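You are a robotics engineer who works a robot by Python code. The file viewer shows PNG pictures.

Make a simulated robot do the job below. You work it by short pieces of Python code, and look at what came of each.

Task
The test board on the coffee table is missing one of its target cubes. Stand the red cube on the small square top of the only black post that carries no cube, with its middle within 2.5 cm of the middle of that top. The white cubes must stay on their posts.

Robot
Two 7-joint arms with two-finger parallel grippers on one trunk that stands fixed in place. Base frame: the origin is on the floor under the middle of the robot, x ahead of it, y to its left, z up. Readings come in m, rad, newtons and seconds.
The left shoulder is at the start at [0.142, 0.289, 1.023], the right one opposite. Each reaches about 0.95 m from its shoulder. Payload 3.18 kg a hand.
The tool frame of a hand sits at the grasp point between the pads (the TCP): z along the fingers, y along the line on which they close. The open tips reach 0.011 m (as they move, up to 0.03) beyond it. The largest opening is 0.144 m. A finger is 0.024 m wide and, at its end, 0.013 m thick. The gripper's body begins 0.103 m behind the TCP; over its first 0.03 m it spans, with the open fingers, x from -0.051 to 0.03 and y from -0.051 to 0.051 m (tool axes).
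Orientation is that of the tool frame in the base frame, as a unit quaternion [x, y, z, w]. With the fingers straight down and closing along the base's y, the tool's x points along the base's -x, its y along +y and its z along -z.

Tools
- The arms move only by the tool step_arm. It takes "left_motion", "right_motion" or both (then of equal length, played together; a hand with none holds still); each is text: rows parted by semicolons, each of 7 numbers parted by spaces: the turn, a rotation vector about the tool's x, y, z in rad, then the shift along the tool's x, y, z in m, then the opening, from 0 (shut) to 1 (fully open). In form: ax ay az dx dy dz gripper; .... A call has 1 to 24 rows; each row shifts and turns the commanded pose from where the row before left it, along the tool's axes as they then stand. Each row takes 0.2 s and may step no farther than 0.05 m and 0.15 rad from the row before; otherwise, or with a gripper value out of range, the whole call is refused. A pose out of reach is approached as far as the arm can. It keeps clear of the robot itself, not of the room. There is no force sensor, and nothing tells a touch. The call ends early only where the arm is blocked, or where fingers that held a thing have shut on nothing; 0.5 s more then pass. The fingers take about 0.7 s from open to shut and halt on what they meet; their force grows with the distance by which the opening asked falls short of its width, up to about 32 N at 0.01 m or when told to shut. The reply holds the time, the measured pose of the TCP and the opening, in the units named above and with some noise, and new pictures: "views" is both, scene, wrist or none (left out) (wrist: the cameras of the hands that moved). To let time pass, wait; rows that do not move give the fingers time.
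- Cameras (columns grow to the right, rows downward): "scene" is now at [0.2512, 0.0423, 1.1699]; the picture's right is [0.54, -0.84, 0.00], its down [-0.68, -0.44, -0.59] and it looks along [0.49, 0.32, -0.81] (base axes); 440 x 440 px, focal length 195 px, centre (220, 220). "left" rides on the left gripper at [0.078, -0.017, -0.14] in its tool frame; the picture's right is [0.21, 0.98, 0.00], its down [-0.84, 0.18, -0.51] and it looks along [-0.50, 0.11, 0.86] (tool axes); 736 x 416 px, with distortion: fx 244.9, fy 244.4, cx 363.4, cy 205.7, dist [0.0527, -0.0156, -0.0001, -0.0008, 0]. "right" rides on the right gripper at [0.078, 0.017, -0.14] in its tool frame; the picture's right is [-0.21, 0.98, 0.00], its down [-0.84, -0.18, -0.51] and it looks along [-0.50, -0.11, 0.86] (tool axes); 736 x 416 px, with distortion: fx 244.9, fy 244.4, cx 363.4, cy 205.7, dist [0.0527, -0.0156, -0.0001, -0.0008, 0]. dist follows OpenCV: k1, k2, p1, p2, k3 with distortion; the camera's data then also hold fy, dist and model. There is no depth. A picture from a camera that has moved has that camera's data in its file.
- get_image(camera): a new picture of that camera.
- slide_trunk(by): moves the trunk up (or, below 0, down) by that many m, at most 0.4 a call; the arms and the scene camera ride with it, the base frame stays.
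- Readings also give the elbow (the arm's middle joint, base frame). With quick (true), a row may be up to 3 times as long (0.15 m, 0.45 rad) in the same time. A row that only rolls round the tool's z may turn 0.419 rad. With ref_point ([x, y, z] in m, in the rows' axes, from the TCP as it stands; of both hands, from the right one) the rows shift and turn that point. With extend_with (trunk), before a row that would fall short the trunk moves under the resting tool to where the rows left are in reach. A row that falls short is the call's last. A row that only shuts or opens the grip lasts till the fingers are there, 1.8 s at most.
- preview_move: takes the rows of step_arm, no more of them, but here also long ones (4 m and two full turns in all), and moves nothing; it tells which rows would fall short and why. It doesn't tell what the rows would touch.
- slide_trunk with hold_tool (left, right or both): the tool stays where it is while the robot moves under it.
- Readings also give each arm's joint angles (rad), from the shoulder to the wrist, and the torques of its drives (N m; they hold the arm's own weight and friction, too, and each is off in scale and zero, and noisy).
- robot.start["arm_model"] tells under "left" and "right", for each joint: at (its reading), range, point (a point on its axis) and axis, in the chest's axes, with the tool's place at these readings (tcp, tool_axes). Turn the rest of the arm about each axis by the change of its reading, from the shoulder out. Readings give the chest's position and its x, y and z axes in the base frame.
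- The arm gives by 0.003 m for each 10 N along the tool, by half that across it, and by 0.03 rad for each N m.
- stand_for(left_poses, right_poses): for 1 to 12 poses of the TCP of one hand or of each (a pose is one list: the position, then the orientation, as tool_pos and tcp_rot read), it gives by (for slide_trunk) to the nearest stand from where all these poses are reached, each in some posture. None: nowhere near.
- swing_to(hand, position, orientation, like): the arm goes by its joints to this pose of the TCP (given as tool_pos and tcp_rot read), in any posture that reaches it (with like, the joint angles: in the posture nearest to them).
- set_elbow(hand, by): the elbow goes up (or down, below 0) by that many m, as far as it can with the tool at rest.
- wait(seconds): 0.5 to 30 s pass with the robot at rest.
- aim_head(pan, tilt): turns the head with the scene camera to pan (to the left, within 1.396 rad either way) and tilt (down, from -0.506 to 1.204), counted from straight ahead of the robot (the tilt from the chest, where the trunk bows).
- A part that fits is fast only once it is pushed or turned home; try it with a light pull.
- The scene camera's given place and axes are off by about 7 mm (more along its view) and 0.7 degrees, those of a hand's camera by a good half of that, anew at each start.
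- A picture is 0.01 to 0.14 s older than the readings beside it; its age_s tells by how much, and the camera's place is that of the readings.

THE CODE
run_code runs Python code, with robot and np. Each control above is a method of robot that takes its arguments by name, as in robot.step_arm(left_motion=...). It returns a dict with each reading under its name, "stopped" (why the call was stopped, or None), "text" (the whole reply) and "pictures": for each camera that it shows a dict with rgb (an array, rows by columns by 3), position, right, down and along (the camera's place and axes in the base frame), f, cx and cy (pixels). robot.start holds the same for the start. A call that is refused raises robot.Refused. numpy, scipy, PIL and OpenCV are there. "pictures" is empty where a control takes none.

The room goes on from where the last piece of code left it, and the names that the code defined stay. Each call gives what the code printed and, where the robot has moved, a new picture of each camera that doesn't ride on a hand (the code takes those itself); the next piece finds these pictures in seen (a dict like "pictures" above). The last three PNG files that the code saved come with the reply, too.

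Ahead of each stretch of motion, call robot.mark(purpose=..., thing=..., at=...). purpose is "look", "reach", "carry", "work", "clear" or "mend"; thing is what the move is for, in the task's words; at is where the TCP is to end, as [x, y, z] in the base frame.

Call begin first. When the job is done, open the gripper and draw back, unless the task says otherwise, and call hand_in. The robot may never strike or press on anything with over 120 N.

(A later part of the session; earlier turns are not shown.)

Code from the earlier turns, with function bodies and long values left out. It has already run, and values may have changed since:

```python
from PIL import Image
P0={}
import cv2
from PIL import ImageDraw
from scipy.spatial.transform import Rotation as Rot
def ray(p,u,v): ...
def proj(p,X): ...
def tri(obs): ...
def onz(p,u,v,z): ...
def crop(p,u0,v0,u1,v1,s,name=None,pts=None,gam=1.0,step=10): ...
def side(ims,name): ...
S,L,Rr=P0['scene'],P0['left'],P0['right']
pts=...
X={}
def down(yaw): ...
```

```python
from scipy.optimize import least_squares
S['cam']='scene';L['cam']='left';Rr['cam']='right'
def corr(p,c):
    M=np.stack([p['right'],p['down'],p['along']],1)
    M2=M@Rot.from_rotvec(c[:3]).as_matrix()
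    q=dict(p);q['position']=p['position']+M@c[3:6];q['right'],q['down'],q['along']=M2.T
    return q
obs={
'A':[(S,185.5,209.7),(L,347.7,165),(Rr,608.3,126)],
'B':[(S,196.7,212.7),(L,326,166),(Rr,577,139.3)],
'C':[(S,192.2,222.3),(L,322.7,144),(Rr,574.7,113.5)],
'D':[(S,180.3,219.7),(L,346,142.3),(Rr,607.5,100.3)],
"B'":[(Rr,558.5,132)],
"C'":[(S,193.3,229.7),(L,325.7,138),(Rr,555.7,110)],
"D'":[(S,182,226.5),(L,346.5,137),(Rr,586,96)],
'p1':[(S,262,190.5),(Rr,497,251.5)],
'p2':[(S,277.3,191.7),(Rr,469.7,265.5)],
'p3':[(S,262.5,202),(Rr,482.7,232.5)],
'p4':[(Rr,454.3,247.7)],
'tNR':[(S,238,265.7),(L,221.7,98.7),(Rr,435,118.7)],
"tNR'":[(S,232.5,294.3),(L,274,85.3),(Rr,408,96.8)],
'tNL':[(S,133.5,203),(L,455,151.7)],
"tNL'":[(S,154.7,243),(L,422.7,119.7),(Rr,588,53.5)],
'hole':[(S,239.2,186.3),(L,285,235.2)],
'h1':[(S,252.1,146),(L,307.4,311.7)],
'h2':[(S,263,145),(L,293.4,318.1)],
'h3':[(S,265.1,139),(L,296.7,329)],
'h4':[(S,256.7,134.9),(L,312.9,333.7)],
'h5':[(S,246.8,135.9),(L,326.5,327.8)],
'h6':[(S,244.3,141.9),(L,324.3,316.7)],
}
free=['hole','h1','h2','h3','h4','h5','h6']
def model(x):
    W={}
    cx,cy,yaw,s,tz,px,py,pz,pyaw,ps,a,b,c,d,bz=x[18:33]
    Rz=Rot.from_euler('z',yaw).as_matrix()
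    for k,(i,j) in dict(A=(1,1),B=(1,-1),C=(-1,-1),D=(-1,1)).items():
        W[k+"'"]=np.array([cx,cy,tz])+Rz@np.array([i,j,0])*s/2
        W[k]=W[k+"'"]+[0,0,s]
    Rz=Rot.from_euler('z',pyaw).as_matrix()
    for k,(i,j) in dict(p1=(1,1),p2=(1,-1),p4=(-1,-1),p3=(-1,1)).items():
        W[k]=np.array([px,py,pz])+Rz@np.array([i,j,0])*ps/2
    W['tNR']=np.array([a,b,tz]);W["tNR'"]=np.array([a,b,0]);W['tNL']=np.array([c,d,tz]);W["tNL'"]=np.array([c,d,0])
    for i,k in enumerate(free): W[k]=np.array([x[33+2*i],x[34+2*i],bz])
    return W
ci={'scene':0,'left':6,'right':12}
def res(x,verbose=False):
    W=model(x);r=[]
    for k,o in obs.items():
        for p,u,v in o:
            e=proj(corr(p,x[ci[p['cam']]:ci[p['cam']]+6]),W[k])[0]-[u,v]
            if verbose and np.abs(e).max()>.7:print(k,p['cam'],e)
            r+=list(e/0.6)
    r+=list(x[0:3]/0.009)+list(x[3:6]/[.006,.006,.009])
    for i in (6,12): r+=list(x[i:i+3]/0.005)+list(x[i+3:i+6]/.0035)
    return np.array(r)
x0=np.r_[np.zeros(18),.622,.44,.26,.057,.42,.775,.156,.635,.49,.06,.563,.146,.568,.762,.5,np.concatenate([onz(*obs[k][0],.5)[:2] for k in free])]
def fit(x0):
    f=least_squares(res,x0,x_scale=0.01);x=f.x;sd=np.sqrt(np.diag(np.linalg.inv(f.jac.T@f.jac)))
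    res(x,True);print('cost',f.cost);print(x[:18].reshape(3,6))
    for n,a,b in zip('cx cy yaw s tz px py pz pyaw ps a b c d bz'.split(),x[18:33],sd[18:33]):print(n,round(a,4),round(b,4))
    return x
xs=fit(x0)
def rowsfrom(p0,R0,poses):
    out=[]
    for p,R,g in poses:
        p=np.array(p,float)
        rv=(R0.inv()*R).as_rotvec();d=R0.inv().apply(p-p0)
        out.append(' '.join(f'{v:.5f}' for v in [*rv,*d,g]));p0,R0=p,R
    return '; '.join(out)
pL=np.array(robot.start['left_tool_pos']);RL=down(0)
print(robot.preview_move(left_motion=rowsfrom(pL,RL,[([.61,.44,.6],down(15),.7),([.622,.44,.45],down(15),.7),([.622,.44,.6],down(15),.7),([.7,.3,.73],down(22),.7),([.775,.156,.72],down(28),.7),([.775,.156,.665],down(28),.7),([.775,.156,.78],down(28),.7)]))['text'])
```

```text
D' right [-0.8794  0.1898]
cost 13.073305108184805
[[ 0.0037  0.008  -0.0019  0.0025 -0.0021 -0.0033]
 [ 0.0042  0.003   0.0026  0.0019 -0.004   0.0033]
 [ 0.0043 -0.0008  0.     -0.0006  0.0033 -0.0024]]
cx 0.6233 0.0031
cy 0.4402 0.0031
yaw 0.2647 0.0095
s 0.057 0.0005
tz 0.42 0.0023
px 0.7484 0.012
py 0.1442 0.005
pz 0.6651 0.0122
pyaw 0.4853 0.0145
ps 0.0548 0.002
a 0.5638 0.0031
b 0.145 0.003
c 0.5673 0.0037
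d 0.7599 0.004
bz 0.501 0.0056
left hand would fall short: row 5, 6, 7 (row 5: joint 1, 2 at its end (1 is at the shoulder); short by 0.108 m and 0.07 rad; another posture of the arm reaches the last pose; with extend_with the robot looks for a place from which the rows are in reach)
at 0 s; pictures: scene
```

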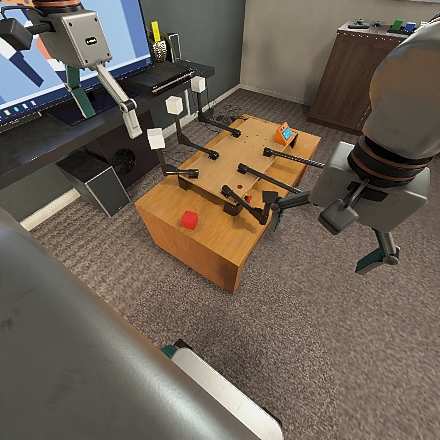

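```python
AM=robot.start['arm_model']
CP=np.array(robot.start['chest position']);CA=np.array(robot.start['chest axes']).T
def fk(q,h='left',CP=CP,CA=CA):
    m=AM[h];R=np.eye(3);t=np.zeros(3);P=[]
    for i in range(7):
        p=np.array(m['point'][i]);a=np.array(m['axis'][i]);a=a/np.linalg.norm(a)
        P.append(CP+CA@(R@p+t))
        Ri=Rot.from_rotvec(a*(q[i]-m['at'][i])).as_matrix()
        t=t+R@(p-Ri@p);R=R@Ri
    return CP+CA@(R@np.array(m['tcp'])+t),Rot.from_matrix(CA@R@np.array(m['tool_axes']).T),np.array(P)
q0=np.array(robot.start['left_joint angles'])
p,R,P=fk(q0);print(p,R.as_quat(),P)
print(fk(robot.start['right_joint angles'],'right')[2])
lo,hi=np.array(AM['left']['range']).T
def ik(p,R,qi,w=0.002,qref=None):
    qref=qi if qref is None else qref
    def f(q):
        a,b,_=fk(q);return np.r_[a-p,0.3*(R.inv()*b).as_rotvec(),w*(q-qref)]
    s=least_squares(f,np.clip(qi,lo+.02,hi-.02),bounds=(lo+.01,hi-.01))
    return s.x,np.linalg.norm(s.fun[:6])
rng=np.random.default_rng(0)
for name,p,R in [('grasp',[.623,.44,.45],down(15)),('place',[.75,.145,.695],down(28)),('above',[.75,.145,.8],down(28)),('place-62',[.75,.145,.695],down(-62))]:
    print(name)
    for i in range(14):
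        q,e=ik(np.array(p),R,q0 if i==0 else rng.uniform(lo,hi))
        if e<.002 or i==0:print(' ',q.round(2),round(e,4),fk(q)[2][3].round(2))
```

```text
[0.4892 0.4811 0.9509] [-0.0004  1.      0.0005  0.0003] [[0.142  0.2153 1.0229]
 [0.142  0.2883 1.0229]
 [0.1415 0.3803 1.0818]
 [0.1713 0.5928 1.2227]
 [0.2814 0.5728 1.2275]
 [0.489  0.4808 1.2019]
 [0.489  0.4809 1.1469]]
[[ 0.142  -0.2159  1.0229]
 [ 0.142  -0.2889  1.0229]
 [ 0.2444 -0.3154  1.0503]
 [ 0.4904 -0.3472  1.1162]
 [ 0.5127 -0.2376  1.1221]
 [ 0.4962 -0.0098  1.1177]
 [ 0.496  -0.0098  1.0627]]
grasp
  [-1.12  2.56  0.43  1.28  2.26 -0.57  0.78] 0.0 [0.45 0.48 0.99]
  [ 1.96 -0.08  2.56  1.29 -1.69 -0.71 -0.64] 0.0001 [0.5  0.28 0.97]
  [ 1.88 -0.18  2.36  1.29 -1.42 -0.87 -0.64] 0.0001 [0.5  0.24 0.95]
  [ 1.05  0.77 -0.88  1.29 -2.63  1.57 -2.99] 0.0001 [0.31 0.53 0.8 ]
  [ 1.33  0.86 -1.37  1.29 -2.29  1.31 -2.79] 0.0 [0.34 0.54 0.86]
  [ 1.73  0.82 -2.06  1.29 -1.85  0.97 -2.61] 0.0001 [0.39 0.54 0.93]
  [ 1.96  0.67 -2.56  1.28 -1.39  0.67 -2.59] 0.0001 [0.44 0.5  0.98]
  [ 1.   -0.17  0.76  1.28  0.15 -1.94  0.24] 0.0001 [0.35 0.25 0.72]
  [ 1.09  0.79 -0.96  1.28  1.46 -1.52  1.08] 0.0001 [0.32 0.53 0.81]
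  [ 1.96 -0.08  2.56  1.28  1.09  0.71  2.13] 0.0 [0.5  0.28 0.97]
place
  [-1.14  2.56  1.43  1.51  1.97 -1.49  1.85] 0.0748 [0.46 0.46 1.01]
  [ 1.36 -0.29  0.04  1.1   1.77  2.69  2.6 ] 0.0001 [0.44 0.19 0.83]
  [ 1.37 -0.16 -0.19  1.1   1.23 -2.73  1.92] 0.0 [0.44 0.23 0.83]
  [ 1.38 -0.39  0.22  1.1   0.61 -2.59  1.54] 0.0001 [0.43 0.16 0.84]
  [ 2.14  0.25 -2.03  1.1   2.3  -1.47  1.69] 0.0001 [0.5  0.35 1.05]
  [ 1.37 -0.36  0.17  1.1   1.66  2.63  2.56] 0.0002 [0.43 0.16 0.84]
above
  [-1.06  2.56  1.57  1.51  2.13 -1.74  1.95] 0.0706 [0.46 0.46 1.04]
  [ 1.95  0.29 -1.32  1.13  2.15 -2.16  2.05] 0.0001 [0.5  0.36 1.  ]
  [ 1.69  0.14 -0.76  1.13  2.05 -2.75  2.35] 0.0001 [0.49 0.32 0.92]
  [ 1.89  0.27 -1.2   1.13  2.11 -2.27  2.1 ] 0.0 [0.5  0.36 0.98]
place-62
  [-1.14  2.56  1.43  1.51  1.97 -1.49  0.28] 0.0748 [0.46 0.46 1.01]
  [ 1.48  0.08 -0.63  1.1   2.76  2.5   1.62] 0.0001 [0.46 0.3  0.85]
  [ 1.38 -0.39  0.22  1.1   1.63  2.59  0.99] 0.0001 [0.43 0.16 0.84]
  [ 2.14  0.25 -2.02  1.1   2.29 -1.47  0.13] 0.0 [0.5  0.35 1.05]
  [ 1.8   0.29 -1.36  1.1  -2.47  1.95  2.21] 0.0 [0.49 0.36 0.95]
  [ 2.35  0.06 -2.56  1.1  -1.02  1.15  2.34] 0.0001 [0.5  0.29 1.11]
at 0 s; pictures: none, as the robot has not moved
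```

```python
def camat(p,R):
    q=dict(L);Rl=down(0)
    q['position']=np.array(p)+R.apply(Rl.inv().apply(L['position']-pL))
    for k in ('right','down','along'):q[k]=R.apply(Rl.inv().apply(L[k]))
    return q
for z in (.58,.62,.66,.7):
    c=camat([.61,.44,z],down(15));print(z,proj(c,[[.75,.145,.665],[.623,.44,.477]]).round(0).tolist())
pre=np.array([.61,.44,.63])
for seed in ([1.73,.82,-2.06,1.5,1.6,-1.1,.8],[1.5,.9,-1.5,1.6,1.9,-1.3,1.0],[1.3,.9,-1.2,1.6,1.9,-1.5,1.0],[1.9,.9,-2.0,1.6,1.9,-1.1,1.0]):
    q,e=ik(pre,down(15),np.array(seed));print('pre',q.round(2),e,fk(q)[2][3].round(2))
    for t in (.25,.5,.75):
        a,b,P=fk(q0+(q-q0)*t);print('   ',a.round(3),b.apply([0,0,1]).round(2),P[3].round(2))
    for p,y in [([.623,.44,.45],15),([.623,.44,.55],15),([.66,.36,.7],18),([.72,.22,.75],25),([.75,.145,.73],28),([.75,.145,.69],28),([.72,.16,.82],28)]:
        q,e=ik(np.array(p),down(y),q);print(' ',p,q.round(2),round(e,4),fk(q)[2][3].round(2))
```

```text
0.58 [[2666.0, -24.0], [359.0, 162.0]]
0.62 [[65.0, 216.0], [359.0, 150.0]]
0.66 [[-119.0, 193.0], [360.0, 140.0]]
0.7 [[-76.0, 167.0], [360.0, 132.0]]
pre [ 2.07  1.07 -2.02  1.69  1.93 -1.37  1.27] 1.6541485600513915e-05 [0.34 0.59 1.02]
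    [0.483 0.555 0.859] [ 0.07 -0.18 -0.98] [0.13 0.64 1.12]
    [0.509 0.529 0.741] [ 0.06 -0.3  -0.95] [0.16 0.65 1.03]
    [0.555 0.459 0.658] [-0.01 -0.26 -0.97] [0.25 0.64 0.98]
  [0.623, 0.44, 0.45] [ 1.7   0.83 -2.01  1.28  1.79 -0.99  1.05] 0.0 [0.39 0.54 0.92]
  [0.623, 0.44, 0.55] [ 1.9   0.97 -2.02  1.52  1.84 -1.19  1.18] 0.0 [0.37 0.57 0.98]
  [0.66, 0.36, 0.7] [ 2.2   0.86 -2.02  1.62  2.1  -1.49  1.46] 0.0 [0.4  0.55 1.05]
  [0.72, 0.22, 0.75] [ 2.25  0.49 -1.99  1.37  2.28 -1.56  1.7 ] 0.0 [0.47 0.43 1.08]
  [0.75, 0.145, 0.73] [ 2.17  0.27 -1.97  1.12  2.32 -1.55  1.74] 0.0 [0.5  0.36 1.06]
  [0.75, 0.145, 0.69] [ 2.11  0.25 -1.99  1.1   2.26 -1.49  1.71] 0.0 [0.5  0.35 1.04]
  [0.72, 0.16, 0.82] [ 2.36  0.36 -1.98  1.31  2.44 -1.66  1.84] 0.0 [0.48 0.39 1.12]
pre [ 1.71  1.1  -1.53  1.69  1.87 -1.6   1.34] 1.3247016611371741e-05 [0.32 0.6  0.96]
    [0.487 0.559 0.871] [ 0.06 -0.11 -0.99] [0.14 0.64 1.13]
    [0.507 0.558 0.763] [ 0.05 -0.19 -0.98] [0.16 0.65 1.04]
    [0.551 0.501 0.674] [-0.   -0.17 -0.99] [0.23 0.64 0.97]
  [0.623, 0.44, 0.45] [ 1.44  0.87 -1.56  1.28  1.64 -1.22  1.08] 0.0 [0.36 0.55 0.88]
  [0.623, 0.44, 0.55] [ 1.59  1.   -1.55  1.52  1.75 -1.43  1.23] 0.0 [0.34 0.58 0.93]
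  [0.66, 0.36, 0.7] [ 1.9   0.91 -1.58  1.62  2.03 -1.76  1.58] 0.0 [0.39 0.56 0.99]
  [0.72, 0.22, 0.75] [ 2.03  0.54 -1.62  1.37  2.16 -1.83  1.85] 0.0 [0.47 0.45 1.02]
  [0.75, 0.145, 0.73] [ 2.    0.31 -1.63  1.12  2.13 -1.8   1.87] 0.0 [0.5  0.37 1.01]
  [0.75, 0.145, 0.69] [ 1.93  0.3  -1.64  1.1   2.06 -1.74  1.83] 0.0 [0.5  0.36 0.99]
  [0.72, 0.16, 0.82] [ 2.17  0.41 -1.66  1.31  2.31 -1.91  2.  ] 0.0 [0.49 0.4  1.07]
pre [ 1.48  1.08 -1.22  1.69  1.84 -1.75  1.38] 1.346286339532273e-05 [0.31 0.6  0.93]
    [0.491 0.559 0.876] [ 0.05 -0.08 -1.  ] [0.14 0.64 1.13]
    [0.509 0.566 0.773] [ 0.04 -0.14 -0.99] [0.17 0.65 1.03]
    [0.551 0.515 0.682] [-0.   -0.13 -0.99] [0.23 0.64 0.96]
  [0.623, 0.44, 0.45] [ 1.27  0.85 -1.27  1.28  1.56 -1.36  1.09] 0.0 [0.34 0.54 0.85]
  [0.623, 0.44, 0.55] [ 1.39  0.99 -1.26  1.52  1.7  -1.57  1.25] 0.0 [0.33 0.58 0.9 ]
  [0.66, 0.36, 0.7] [ 1.73  0.9  -1.34  1.62  2.   -1.92  1.64] 0.0 [0.38 0.55 0.96]
  [0.72, 0.22, 0.75] [ 1.9   0.53 -1.42  1.37  2.1  -2.    1.92] 0.0 [0.47 0.45 0.98]
  [0.75, 0.145, 0.73] [ 1.89  0.3  -1.43  1.12  2.04 -1.95  1.93] 0.0 [0.5  0.37 0.98]
  [0.75, 0.145, 0.69] [ 1.83  0.29 -1.43  1.1   1.96 -1.88  1.88] 0.0 [0.49 0.36 0.95]
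  [0.72, 0.16, 0.82] [ 2.06  0.4  -1.48  1.31  2.27 -2.06  2.09] 0.0 [0.49 0.4  1.04]
pre [ 2.1   1.06 -2.06  1.69  1.93 -1.35  1.26] 1.0830348579963432e-05 [0.34 0.59 1.02]
    [0.483 0.554 0.857] [ 0.08 -0.18 -0.98] [0.13 0.64 1.12]
    [0.51  0.525 0.739] [ 0.06 -0.31 -0.95] [0.16 0.65 1.03]
    [0.556 0.455 0.656] [-0.01 -0.27 -0.96] [0.25 0.63 0.99]
  [0.623, 0.44, 0.45] [ 1.72  0.83 -2.04  1.28  1.8  -0.98  1.04] 0.0 [0.39 0.54 0.93]
  [0.623, 0.44, 0.55] [ 1.93  0.96 -2.05  1.52  1.85 -1.17  1.17] 0.0 [0.37 0.57 0.98]
  [0.66, 0.36, 0.7] [ 2.23  0.86 -2.05  1.62  2.11 -1.47  1.45] 0.0 [0.4  0.55 1.06]
  [0.72, 0.22, 0.75] [ 2.26  0.48 -2.01  1.37  2.3  -1.54  1.69] 0.0 [0.47 0.43 1.09]
  [0.75, 0.145, 0.73] [ 2.19  0.26 -2.    1.12  2.33 -1.54  1.73] 0.0 [0.5  0.35 1.06]
  [0.75, 0.145, 0.69] [ 2.12  0.25 -2.01  1.1   2.28 -1.47  1.7 ] 0.0 [0.5  0.35 1.04]
  [0.72, 0.16, 0.82] [ 2.37  0.36 -2.    1.31  2.45 -1.64  1.82] 0.0 [0.48 0.39 1.13]
at 0 s; pictures: none, as the robot has not moved
```

```python
pre=np.array([.62,.44,.59])
q,e=ik(pre,down(15),np.array([1.75,1.05,-1.7,1.6,1.85,-1.45,1.3]));print(q,e)
robot.mark(purpose='reach',thing='red cube',at=[.623,.44,.452])
r=robot.swing_to(hand='left',position=pre.tolist(),orientation=down(15).as_quat().tolist(),like=q.tolist())
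print(r['text'])
g=robot.get_image(camera='left');L1=g['pictures']['left'];L1['cam']='left'
W=model(xs)
pp=proj(corr(L1,xs[6:12]),[W[k] for k in ['A','B','C','D',"C'","D'"]]);print(pp)
crop(L1,0,0,736,416,2,'a.png',pts=pp,step=50)
crop(L1,310,90,410,190,10,'b.png',pts=pp)
```

```text
[ 1.756   1.0471 -1.6907  1.5978  1.8284 -1.442   1.2632] 9.289290234223193e-07
time: 3.9
left_tool_pos: [0.6205, 0.44, 0.5904]
left_tcp_rot: [-0.13, 0.991, -0.001, 0.0]
left_width: 0.144
left_joint angles: [1.721, 1.049, -1.644, 1.595, 1.822, -1.459, 1.264]
left_joint torques: [22.12, 4.12, 8.93, 2.83, -0.33, 0.03, 0.14]
left_elbow: [0.3374, 0.5887, 0.9571]
right_tool_pos: [0.4958, -0.0099, 0.8686]
right_tcp_rot: [0.001, 1.0, 0.001, 0.0]
right_width: 0.1439
right_joint angles: [2.295, 0.246, -1.571, 1.892, -1.909, 1.883, -2.098]
right_joint torques: [22.06, 1.44, 10.56, -1.88, 0.0, 0.12, -0.09]
right_elbow: [0.4909, -0.3448, 1.1176]
trunk travel left (down, up): [-0.111, 0.258]
chest position: [0.1238, -0.0004, 1.032]
chest axes: [[0.8954, 0.0, -0.4453], [0.0001, 1.0, 0.0], [0.4453, -0.0001, 0.8954]]
head pan, tilt: [0.576, 0.946]
[[380.4377 185.8711]
 [329.6686 176.102 ]
 [337.6549 122.9302]
 [394.2472 135.2317]
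 [341.9725 112.5832]
 [389.0705 123.0814]]
at 4 s; pictures: scene, a.png, b.png
```

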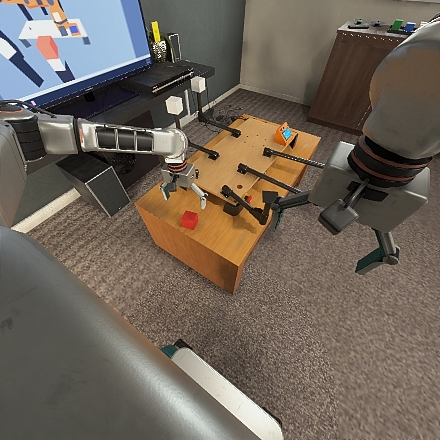

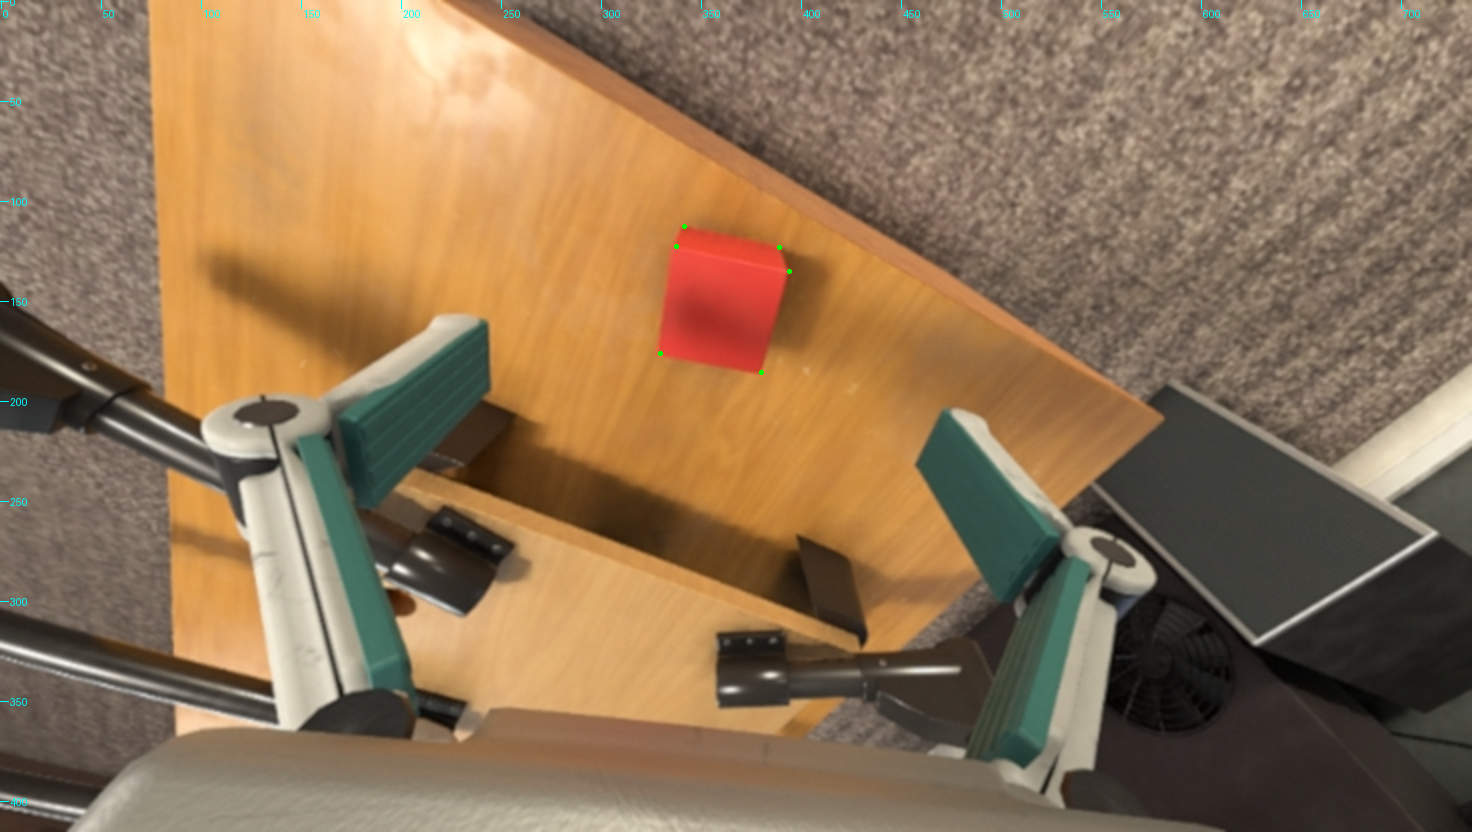

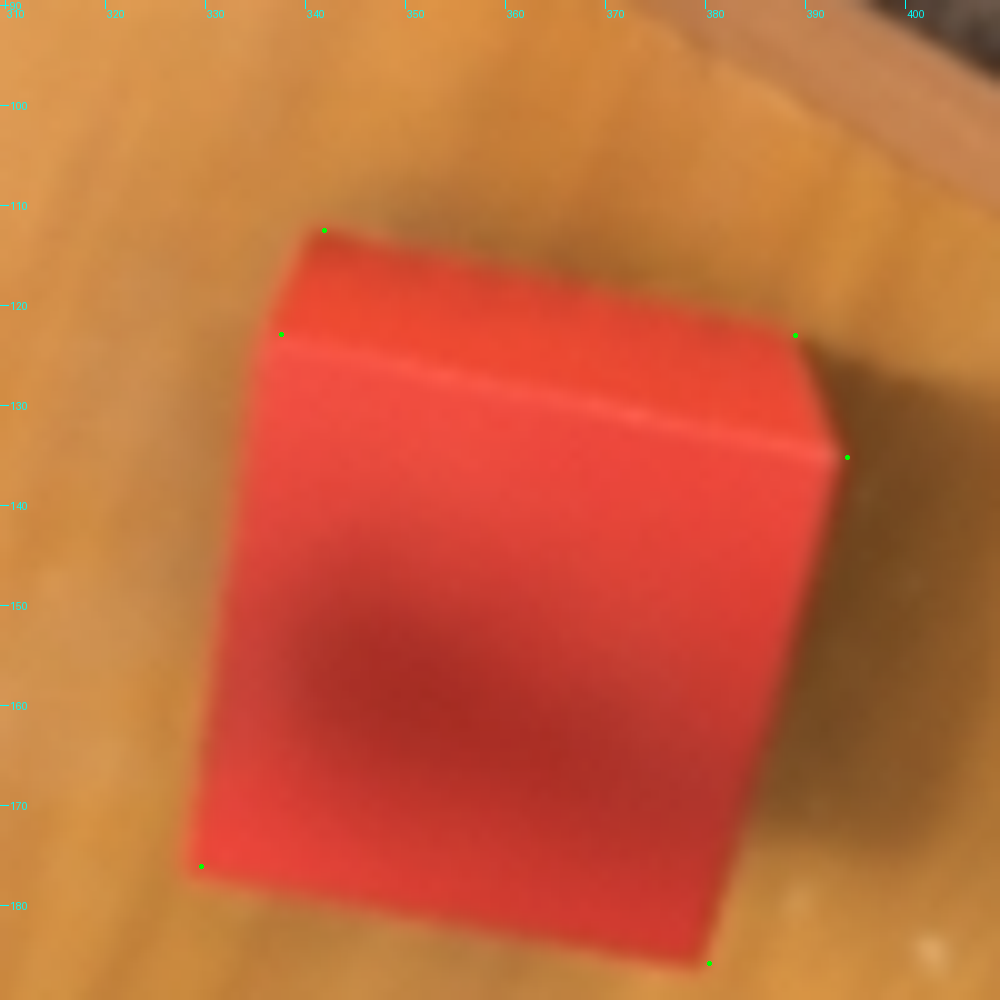

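```python
for k,uv in {'A':(379.8,186.5),'B':(328.2,177),'C':(336,123),'D':(393.5,135.2),"C'":(340.8,112.3),"D'":(388.6,122.8),'tNL':(582,208.3)}.items(): obs[k].append((L1,*uv))
xs=fit(xs)
def ease(n): 
    t=np.arange(1,n+1)/n;return t*t*(3-2*t)
grasp=np.array([xs[18],xs[19],xs[22]+.038]);print(grasp)
poses=[(pre+(grasp-pre)*s,down(15),1-.35*min(1,s*1.5)) for s in ease(6)]+[(grasp,down(15),0)]
robot.mark(purpose='reach',thing='red cube',at=grasp.tolist())
r=robot.step_arm(left_motion=rowsfrom(pre,down(15),poses),views='wrist');print(r['text'])
L2=r['pictures']['left'];L2['cam']='left';rg=r
W=model(xs)
pp=proj(corr(L2,xs[6:12]),[W[k] for k in ['A','B','C','D',"C'","D'"]]);print(pp)
crop(L2,0,0,736,416,2,'a.png',pts=pp,step=50)
```

```text
C right [0.2515 0.7251]
D right [ 0.3342 -0.717 ]
D' right [-0.875   0.0631]
cost 14.306173197027077
[[ 0.0036  0.0089 -0.0017  0.0027 -0.0029 -0.0027]
 [ 0.0031  0.0008  0.0023  0.0025 -0.0042  0.005 ]
 [ 0.0033 -0.0014  0.0002 -0.0006  0.0039 -0.0024]]
cx 0.6244 0.0022
cy 0.4396 0.0023
yaw 0.2669 0.0063
s 0.0573 0.0003
tz 0.4203 0.0019
px 0.7494 0.0117
py 0.1438 0.0048
pz 0.6654 0.0121
pyaw 0.4853 0.0145
ps 0.0548 0.002
a 0.5651 0.0025
b 0.1446 0.0025
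c 0.569 0.0026
d 0.7589 0.0031
bz 0.5012 0.0055
[0.6244 0.4396 0.4583]
time: 6.6
left_tool_pos: [0.6238, 0.4404, 0.4577]
left_tcp_rot: [-0.131, 0.991, 0.0, 0.0]
left_width: 0.0581
left_joint angles: [1.491, 0.876, -1.63, 1.299, 1.669, -1.204, 1.091]
left_joint torques: [24.11, 5.51, 7.17, 2.88, -0.2, 0.02, 0.11]
left_elbow: [0.3588, 0.5474, 0.8905]
right_tool_pos: [0.4959, -0.0099, 0.8682]
right_tcp_rot: [0.001, 1.0, 0.001, 0.0]
right_width: 0.1435
right_joint angles: [2.295, 0.246, -1.571, 1.892, -1.909, 1.883, -2.098]
right_joint torques: [22.9, 0.85, 10.62, -1.96, -0.01, 0.17, -0.12]
right_elbow: [0.4909, -0.3448, 1.1176]
left joints allow a turn about the tool's z of: [4.014, -1.92]
trunk travel left (down, up): [-0.111, 0.258]
chest position: [0.124, -0.0003, 1.0319]
chest axes: [[0.8952, 0.0, -0.4456], [0.0, 1.0, 0.0], [0.4456, 0.0, 0.8952]]
head pan, tilt: [0.576, 0.946]
[[396.51   271.6682]
 [305.3403 258.0211]
 [315.3985 172.0071]
 [426.2549 192.7737]
 [329.1157 139.9928]
 [408.5192 156.1043]]
at 7 s; pictures: scene, a.png
```

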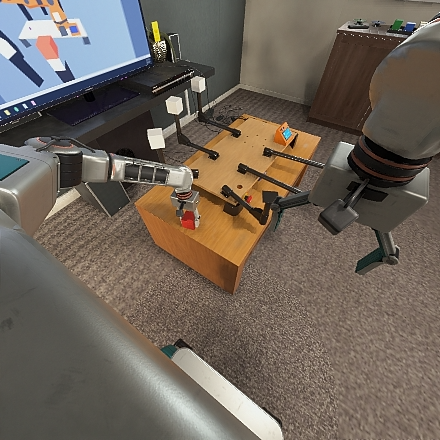

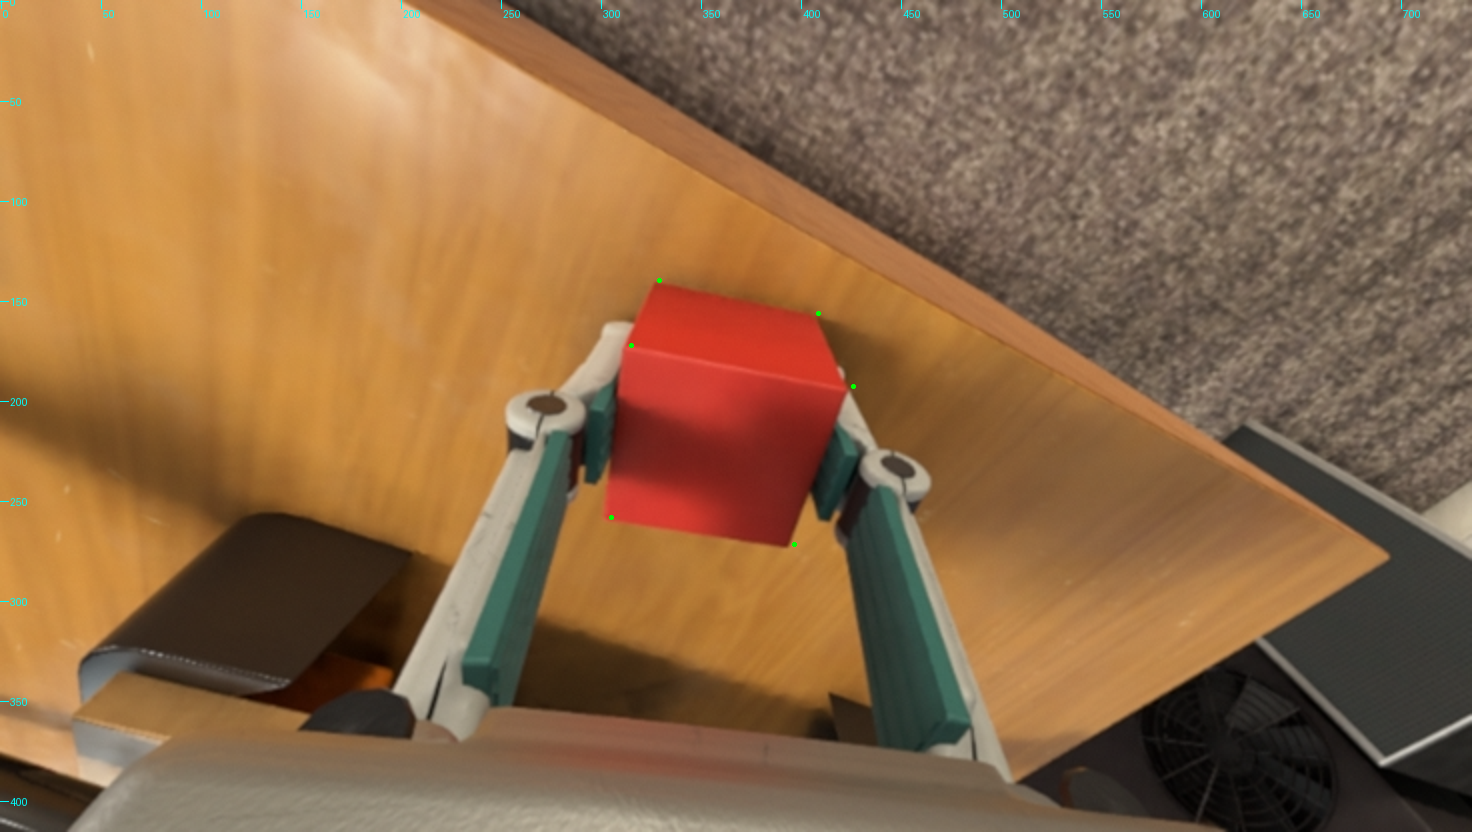

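```python
W=model(xs);PT=[W[k] for k in ('p1','p2','p3','p4')]
for p in ([.70,.26,.765],[.715,.23,.77],[.725,.21,.77],[.72,.24,.76],[.749,.144,.78]):
    print(p,proj(camat(p,down(27)),PT).round(0).tolist())
via=np.array([.712,.24,.765])
def bez(P,n):
    P=np.array(P,float);t=np.linspace(0,1,400)[:,None]
    B=(1-t)**3*P[0]+3*(1-t)**2*t*P[1]+3*(1-t)*t*t*P[2]+t**3*P[3]
    s=np.r_[0,np.cumsum(np.linalg.norm(np.diff(B,axis=0),axis=1))]
    return np.stack([np.interp(ease(n)*s[-1],s,B[:,i]) for i in range(3)],1)
B=bez([grasp,grasp+[0,0,.17],[.665,.35,.755],via],14)
print(B,np.linalg.norm(np.diff(B,axis=0),axis=1).max())
carry=[(b,down(15+12*s),0) for b,s in zip(B,ease(14))]
print(robot.preview_move(left_motion=rowsfrom(grasp,down(15),carry+[([.76,.145,.74],down(28),0),([.76,.145,.68],down(28),0),([.76,.145,.8],down(28),0)]))['text'])
```

```text
[0.7, 0.26, 0.765] [[263.0, 149.0], [203.0, 137.0], [262.0, 88.0], [193.0, 72.0]]
[0.715, 0.23, 0.77] [[299.0, 155.0], [242.0, 144.0], [302.0, 97.0], [238.0, 83.0]]
[0.725, 0.21, 0.77] [[321.0, 159.0], [266.0, 149.0], [327.0, 103.0], [265.0, 89.0]]
[0.72, 0.24, 0.76] [[290.0, 148.0], [230.0, 136.0], [292.0, 85.0], [224.0, 69.0]]
[0.749, 0.144, 0.78] [[383.0, 176.0], [335.0, 167.0], [396.0, 126.0], [342.0, 115.0]]
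[[0.6244 0.4395 0.4643]
 [0.6247 0.439  0.4811]
 [0.6256 0.4371 0.5068]
 [0.6277 0.4324 0.5395]
 [0.6315 0.4238 0.5767]
 [0.6376 0.4103 0.6161]
 [0.6459 0.3915 0.6547]
 [0.6565 0.3677 0.69  ]
 [0.6686 0.3401 0.7193]
 [0.6813 0.3111 0.7409]
 [0.6933 0.2835 0.7546]
 [0.7031 0.2607 0.7617]
 [0.7096 0.2455 0.7644]
 [0.712  0.24   0.765 ]] 0.04381725936030329
every row is in reach
at 7 s; pictures: scene
```

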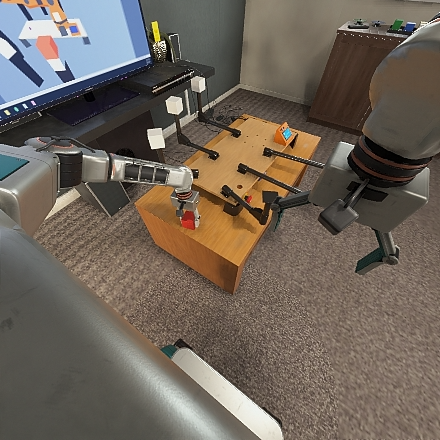

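```python
robot.mark(purpose='carry',thing='red cube',at=[.749,.144,.703])
r=robot.step_arm(left_motion=rowsfrom(grasp,down(15),carry),views='none');print(r['text'])
g=robot.get_image(camera='left');L3=g['pictures']['left'];L3['cam']='left';r3=r
pp=proj(corr(L3,xs[6:12]),PT);print(pp)
crop(L3,0,0,736,416,2,'a.png',pts=pp,step=50)
crop(L3,200,55,330,185,8,'b.png',pts=pp,gam=.7)
```

```text
time: 9.9
left_tool_pos: [0.7102, 0.2417, 0.7636]
left_tcp_rot: [-0.233, 0.972, 0.0, -0.001]
left_width: 0.0581
left_joint angles: [2.065, 0.593, -1.644, 1.421, 2.189, -1.84, 1.876]
left_joint torques: [31.73, 0.35, 9.46, 0.89, -0.3, 0.08, 0.22]
left_elbow: [0.4612, 0.4643, 1.0315]
right_tool_pos: [0.496, -0.0099, 0.8683]
right_tcp_rot: [0.001, 1.0, 0.001, 0.0]
right_width: 0.144
right_joint angles: [2.297, 0.246, -1.571, 1.894, -1.909, 1.883, -2.098]
right_joint torques: [22.3, 1.4, 10.56, -1.67, -0.01, 0.11, -0.13]
right_elbow: [0.4909, -0.3448, 1.1176]
left joints allow a turn about the tool's z of: [5.411, -1.571]
trunk travel left (down, up): [-0.111, 0.258]
chest position: [0.1241, -0.0003, 1.0318]
chest axes: [[0.895, 0.0, -0.4461], [0.0, 1.0, 0.0], [0.4461, 0.0, 0.895]]
head pan, tilt: [0.576, 0.946]
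[[282.3911 158.3282]
 [222.6602 147.0552]
 [283.879   98.123 ]
 [215.9532  83.0078]]
at 10 s; pictures: scene, a.png, b.png
```

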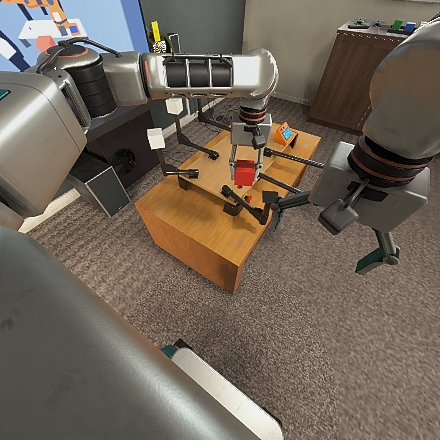

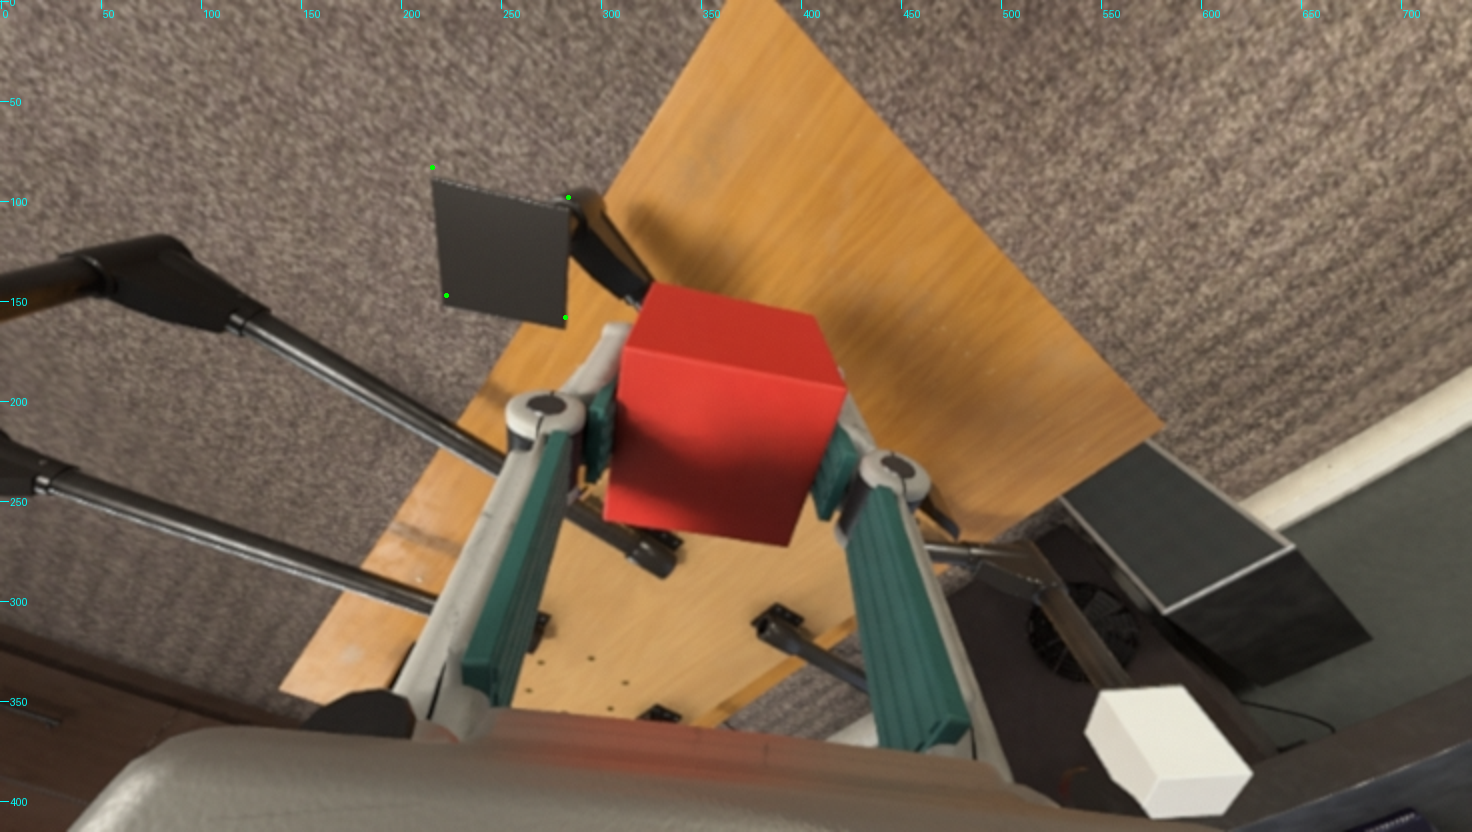

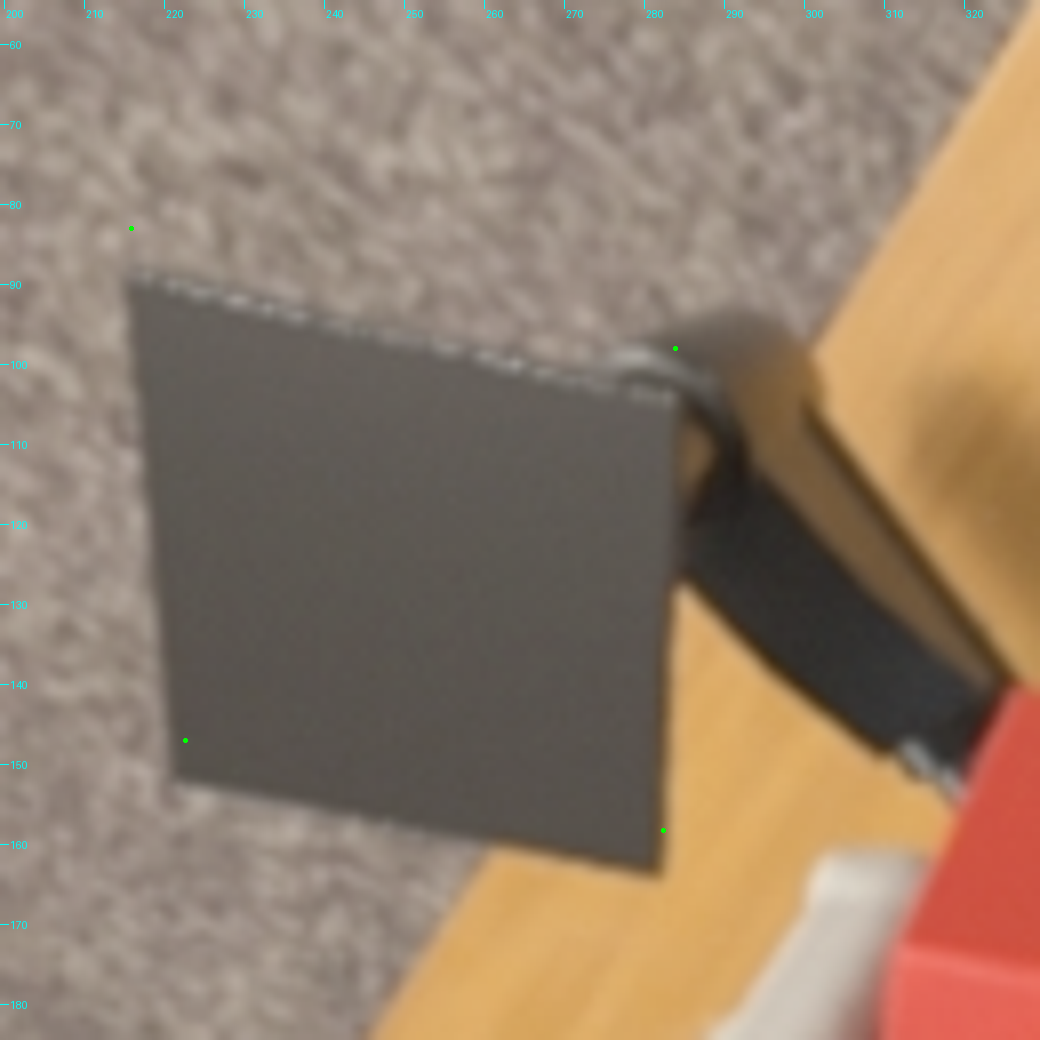

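```python
for k,uv in {'p1':(282.2,164.2),'p2':(221.2,152.2),'p3':(284.3,104.6),'p4':(215.3,89.2),'tNL':(582.3,213.3),'h1':(270.2,331),'h6':(295.3,329),'h5':(312.4,341)}.items(): obs[k].append((L3,*uv))
xs=fit(xs)
print(g['text'][:200])
gs=robot.get_image(camera='scene');S3=gs['pictures']['scene'];S3['cam']='scene'
R3=robot.get_image(camera='right')['pictures']['right'];R3['cam']='right'
W=model(xs)
names=['A','B','C','D',"A'","B'","C'","D'"]
inhand=Rot.from_quat(rg['left_tcp_rot']).inv().apply(np.array([W[k] for k in names])-rg['left_tool_pos']);print(inhand.mean(0),inhand[:,2])
now=Rot.from_quat(r3['left_tcp_rot']).apply(inhand)+r3['left_tool_pos']
print(L3['position'],camat(r3['left_tool_pos'],Rot.from_quat(r3['left_tcp_rot']))['position'])
pR=proj(corr(R3,xs[12:18]),now);print(pR)
crop(S3,225,150,290,215,14,'a.png',pts=proj(corr(S3,xs[:6]),np.r_[now,[W[k] for k in ('p1','p2','p3','p4')]]))
crop(R3,430,180,680,360,5,'b.png',pts=pR,step=20)
crop(L3,290,130,440,285,6,'c.png',pts=proj(corr(L3,xs[6:12]),now))
```

```text
A scene [-0.812   0.2267]
C right [0.3042 0.8514]
D' right [-0.9516  0.1142]
p1 scene [-0.9418 -0.6182]
p2 scene [-0.7062 -0.9344]
p2 right [-0.8221  0.3304]
tNR scene [ 0.9086 -1.2142]
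tNR' scene [-0.1927 -1.9022]
tNR' left [ 0.1711 -1.2544]
tNL scene [-1.3698  0.7842]
tNL' scene [-0.8331  0.5144]
hole scene [2.223  1.7679]
hole left [1.5578 0.1638]
h1 scene [ 5.0446 -1.7069]
h1 left [-3.3101  5.4099]
h1 left [ 5.383  -2.6889]
h5 scene [-4.3565  2.3722]
h5 left [ 4.6062 -5.8393]
h5 left [-6.2714  2.6647]
h6 scene [2.4194 1.1178]
h6 left [-3.8231 -1.3046]
h6 left [3.2025 3.5581]
cost 455.27919702417296
[[-0.0085  0.0293  0.0173 -0.0084 -0.0136 -0.009 ]
 [ 0.0019  0.0035 -0.0023 -0.0024 -0.002   0.0071]
 [ 0.0028 -0.0012  0.0034 -0.0058  0.0077 -0.0025]]
cx 0.6294 0.0019
cy 0.4369 0.0019
yaw 0.2696 0.0061
s 0.0574 0.0003
tz 0.4197 0.0019
px 0.765 0.0024
py 0.1426 0.0018
pz 0.6547 0.0028
pyaw 0.479 0.0066
ps 0.0581 0.0006
a 0.5693 0.0022
b 0.1408 0.0022
c 0.5733 0.0023
d 0.7562 0.0025
bz 0.4504 0.0038
taken
[-0.0045 -0.0049  0.0093] [-0.0194 -0.0194 -0.0194 -0.0194  0.038   0.038   0.038   0.038 ]
[0.6506 0.1894 0.9036] [0.6504 0.1914 0.9019]
[[628.3592 278.2115]
 [579.7123 297.3041]
 [565.0718 273.3312]
 [616.5278 251.3124]
 [591.5827 248.3819]
 [550.9465 266.4218]
 [536.7269 244.0566]
 [579.1423 223.5959]]
at 10 s; pictures: a.png, b.png, c.png
```

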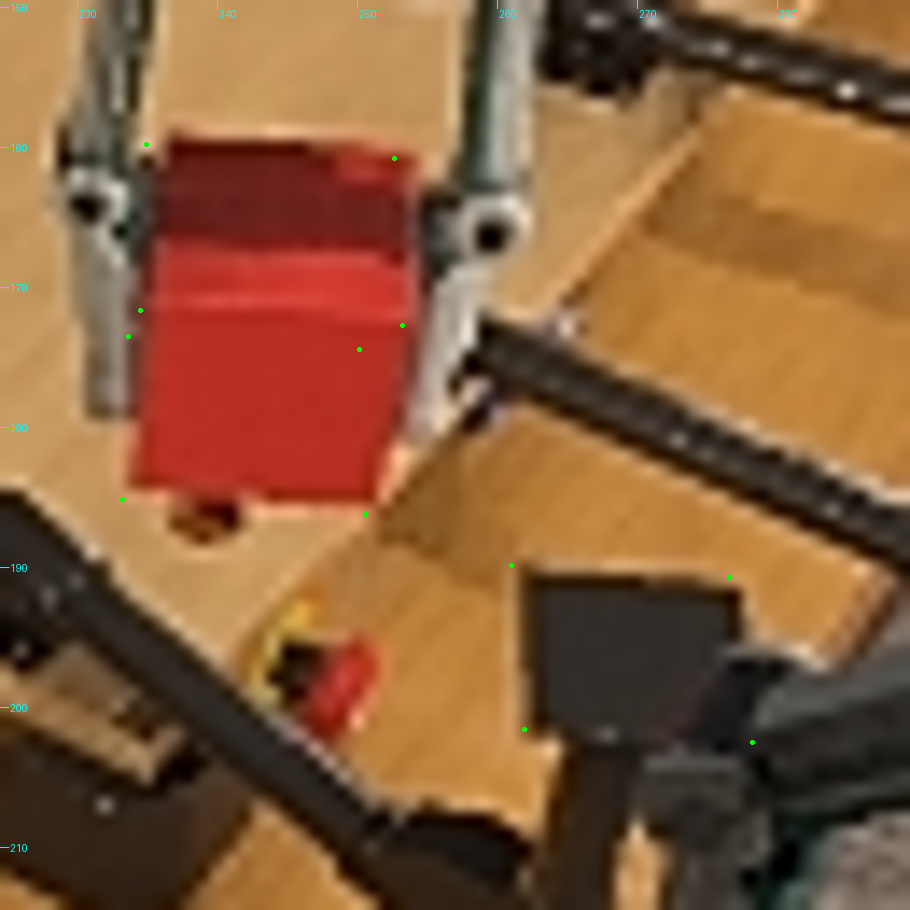

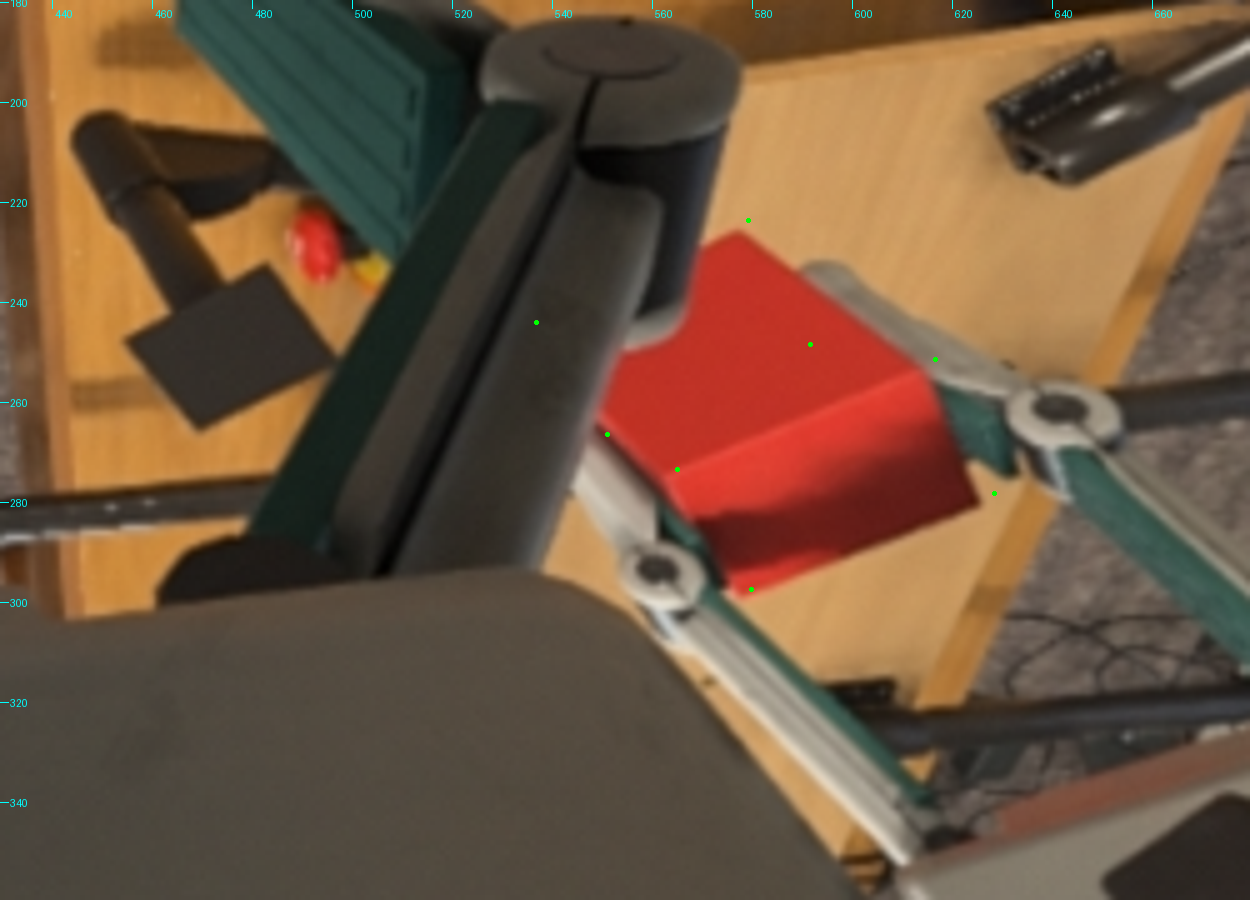

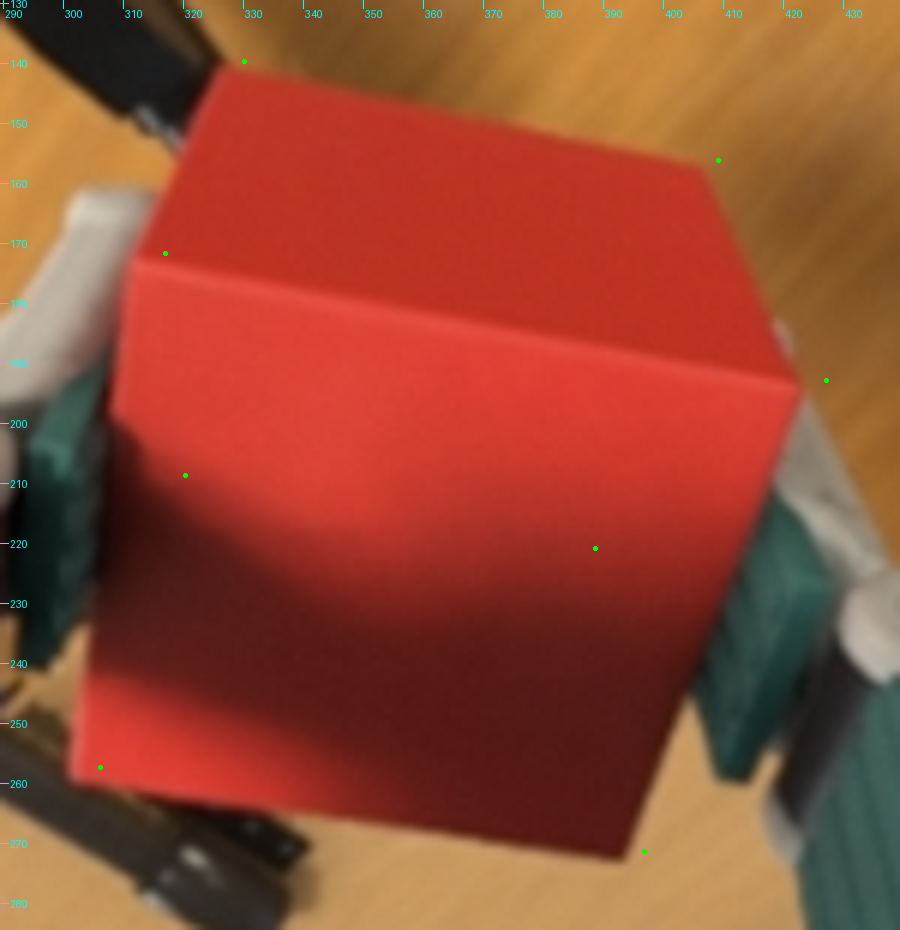

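```python
for k in ('h1','h5','h6'): obs[k]=obs[k][:2]
obs.update({'hA':[(L3,393.5,273),(R3,625.7,280.5),(S3,236.3,159)],'hB':[(L3,301,259.5),(R3,577.3,299),(S3,254.3,160.3)],
'hC':[(L3,311.3,172.7),(R3,562.3,274.8),(S3,254.3,172.4)],'hD':[(L3,423,193.8),(R3,614.2,253.2),(S3,235.3,171.2)],
"hC'":[(L3,326.3,140.3),(S3,251.3,185.7)],"hD'":[(L3,406.5,157),(R3,577.3,225.3),(S3,233.7,184.3)]})
model0=model
Rt=Rot.from_quat(r3['left_tcp_rot']);pt=np.array(r3['left_tool_pos'])
def model(x):
    W=model0(x);s=x[21];ox,oz=x[-2:]
    for k,(i,j) in dict(A=(1,1),B=(1,-1),C=(-1,-1),D=(-1,1)).items():
        W['h'+k+"'"]=pt+Rt.apply([ox-i*s/2,j*s/2,oz]);W['h'+k]=pt+Rt.apply([ox-i*s/2,j*s/2,oz-s])
    return W
res0=res
def res(x,verbose=False):
    return np.r_[res0(x,verbose),(rg['left_tool_pos'][2]-x[22]-x[-1])/.0007]
xs=fit(np.r_[xs,0,.0375]);print(xs[-2:])
W=model(xs);print(proj(corr(L3,xs[6:12]),[W[k] for k in free]))
print(camat(rg['left_tool_pos'],Rot.from_quat(rg['left_tcp_rot']))['position'],L2['position'])
print([robot.get_image(camera='left')['pictures']['left']['position'] for _ in range(3)])
```

```text
C right [0.3252 0.7443]
D' right [-0.8609  0.0645]
p2 right [-0.7724  0.3007]
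tNR right [0.7093 0.2964]
cost 23.054150094395663
[[ 0.0028  0.0076 -0.0019  0.0013 -0.0058  0.0003]
 [ 0.0046  0.0016  0.0029  0.0054 -0.002   0.0078]
 [ 0.0019 -0.0003  0.0014  0.0012  0.0031 -0.0034]]
cx 0.6255 0.0016
cy 0.4435 0.0006
yaw 0.2667 0.0057
s 0.0573 0.0003
tz 0.4198 0.0018
px 0.7572 0.0017
py 0.1491 0.0009
pz 0.6587 0.0023
pyaw 0.4764 0.0063
ps 0.057 0.0005
a 0.5662 0.002
b 0.1484 0.0012
c 0.5705 0.0018
d 0.7625 0.0014
bz 0.5004 0.005
[-0.0034  0.0372]
[[341.1385 226.5899]
 [295.107  328.9554]
 [269.843  330.7664]
 [263.824  344.6994]
 [281.6269 355.6374]
 [304.6415 353.9575]
 [312.204  340.7707]]
[0.5546 0.4035 0.5959] [0.5541 0.4023 0.5968]
[array([0.6506, 0.1894, 0.9036]), array([0.6506, 0.1894, 0.9036]), array([0.6506, 0.1894, 0.9036])]
at 10 s; pictures: none, as the robot has not moved
```

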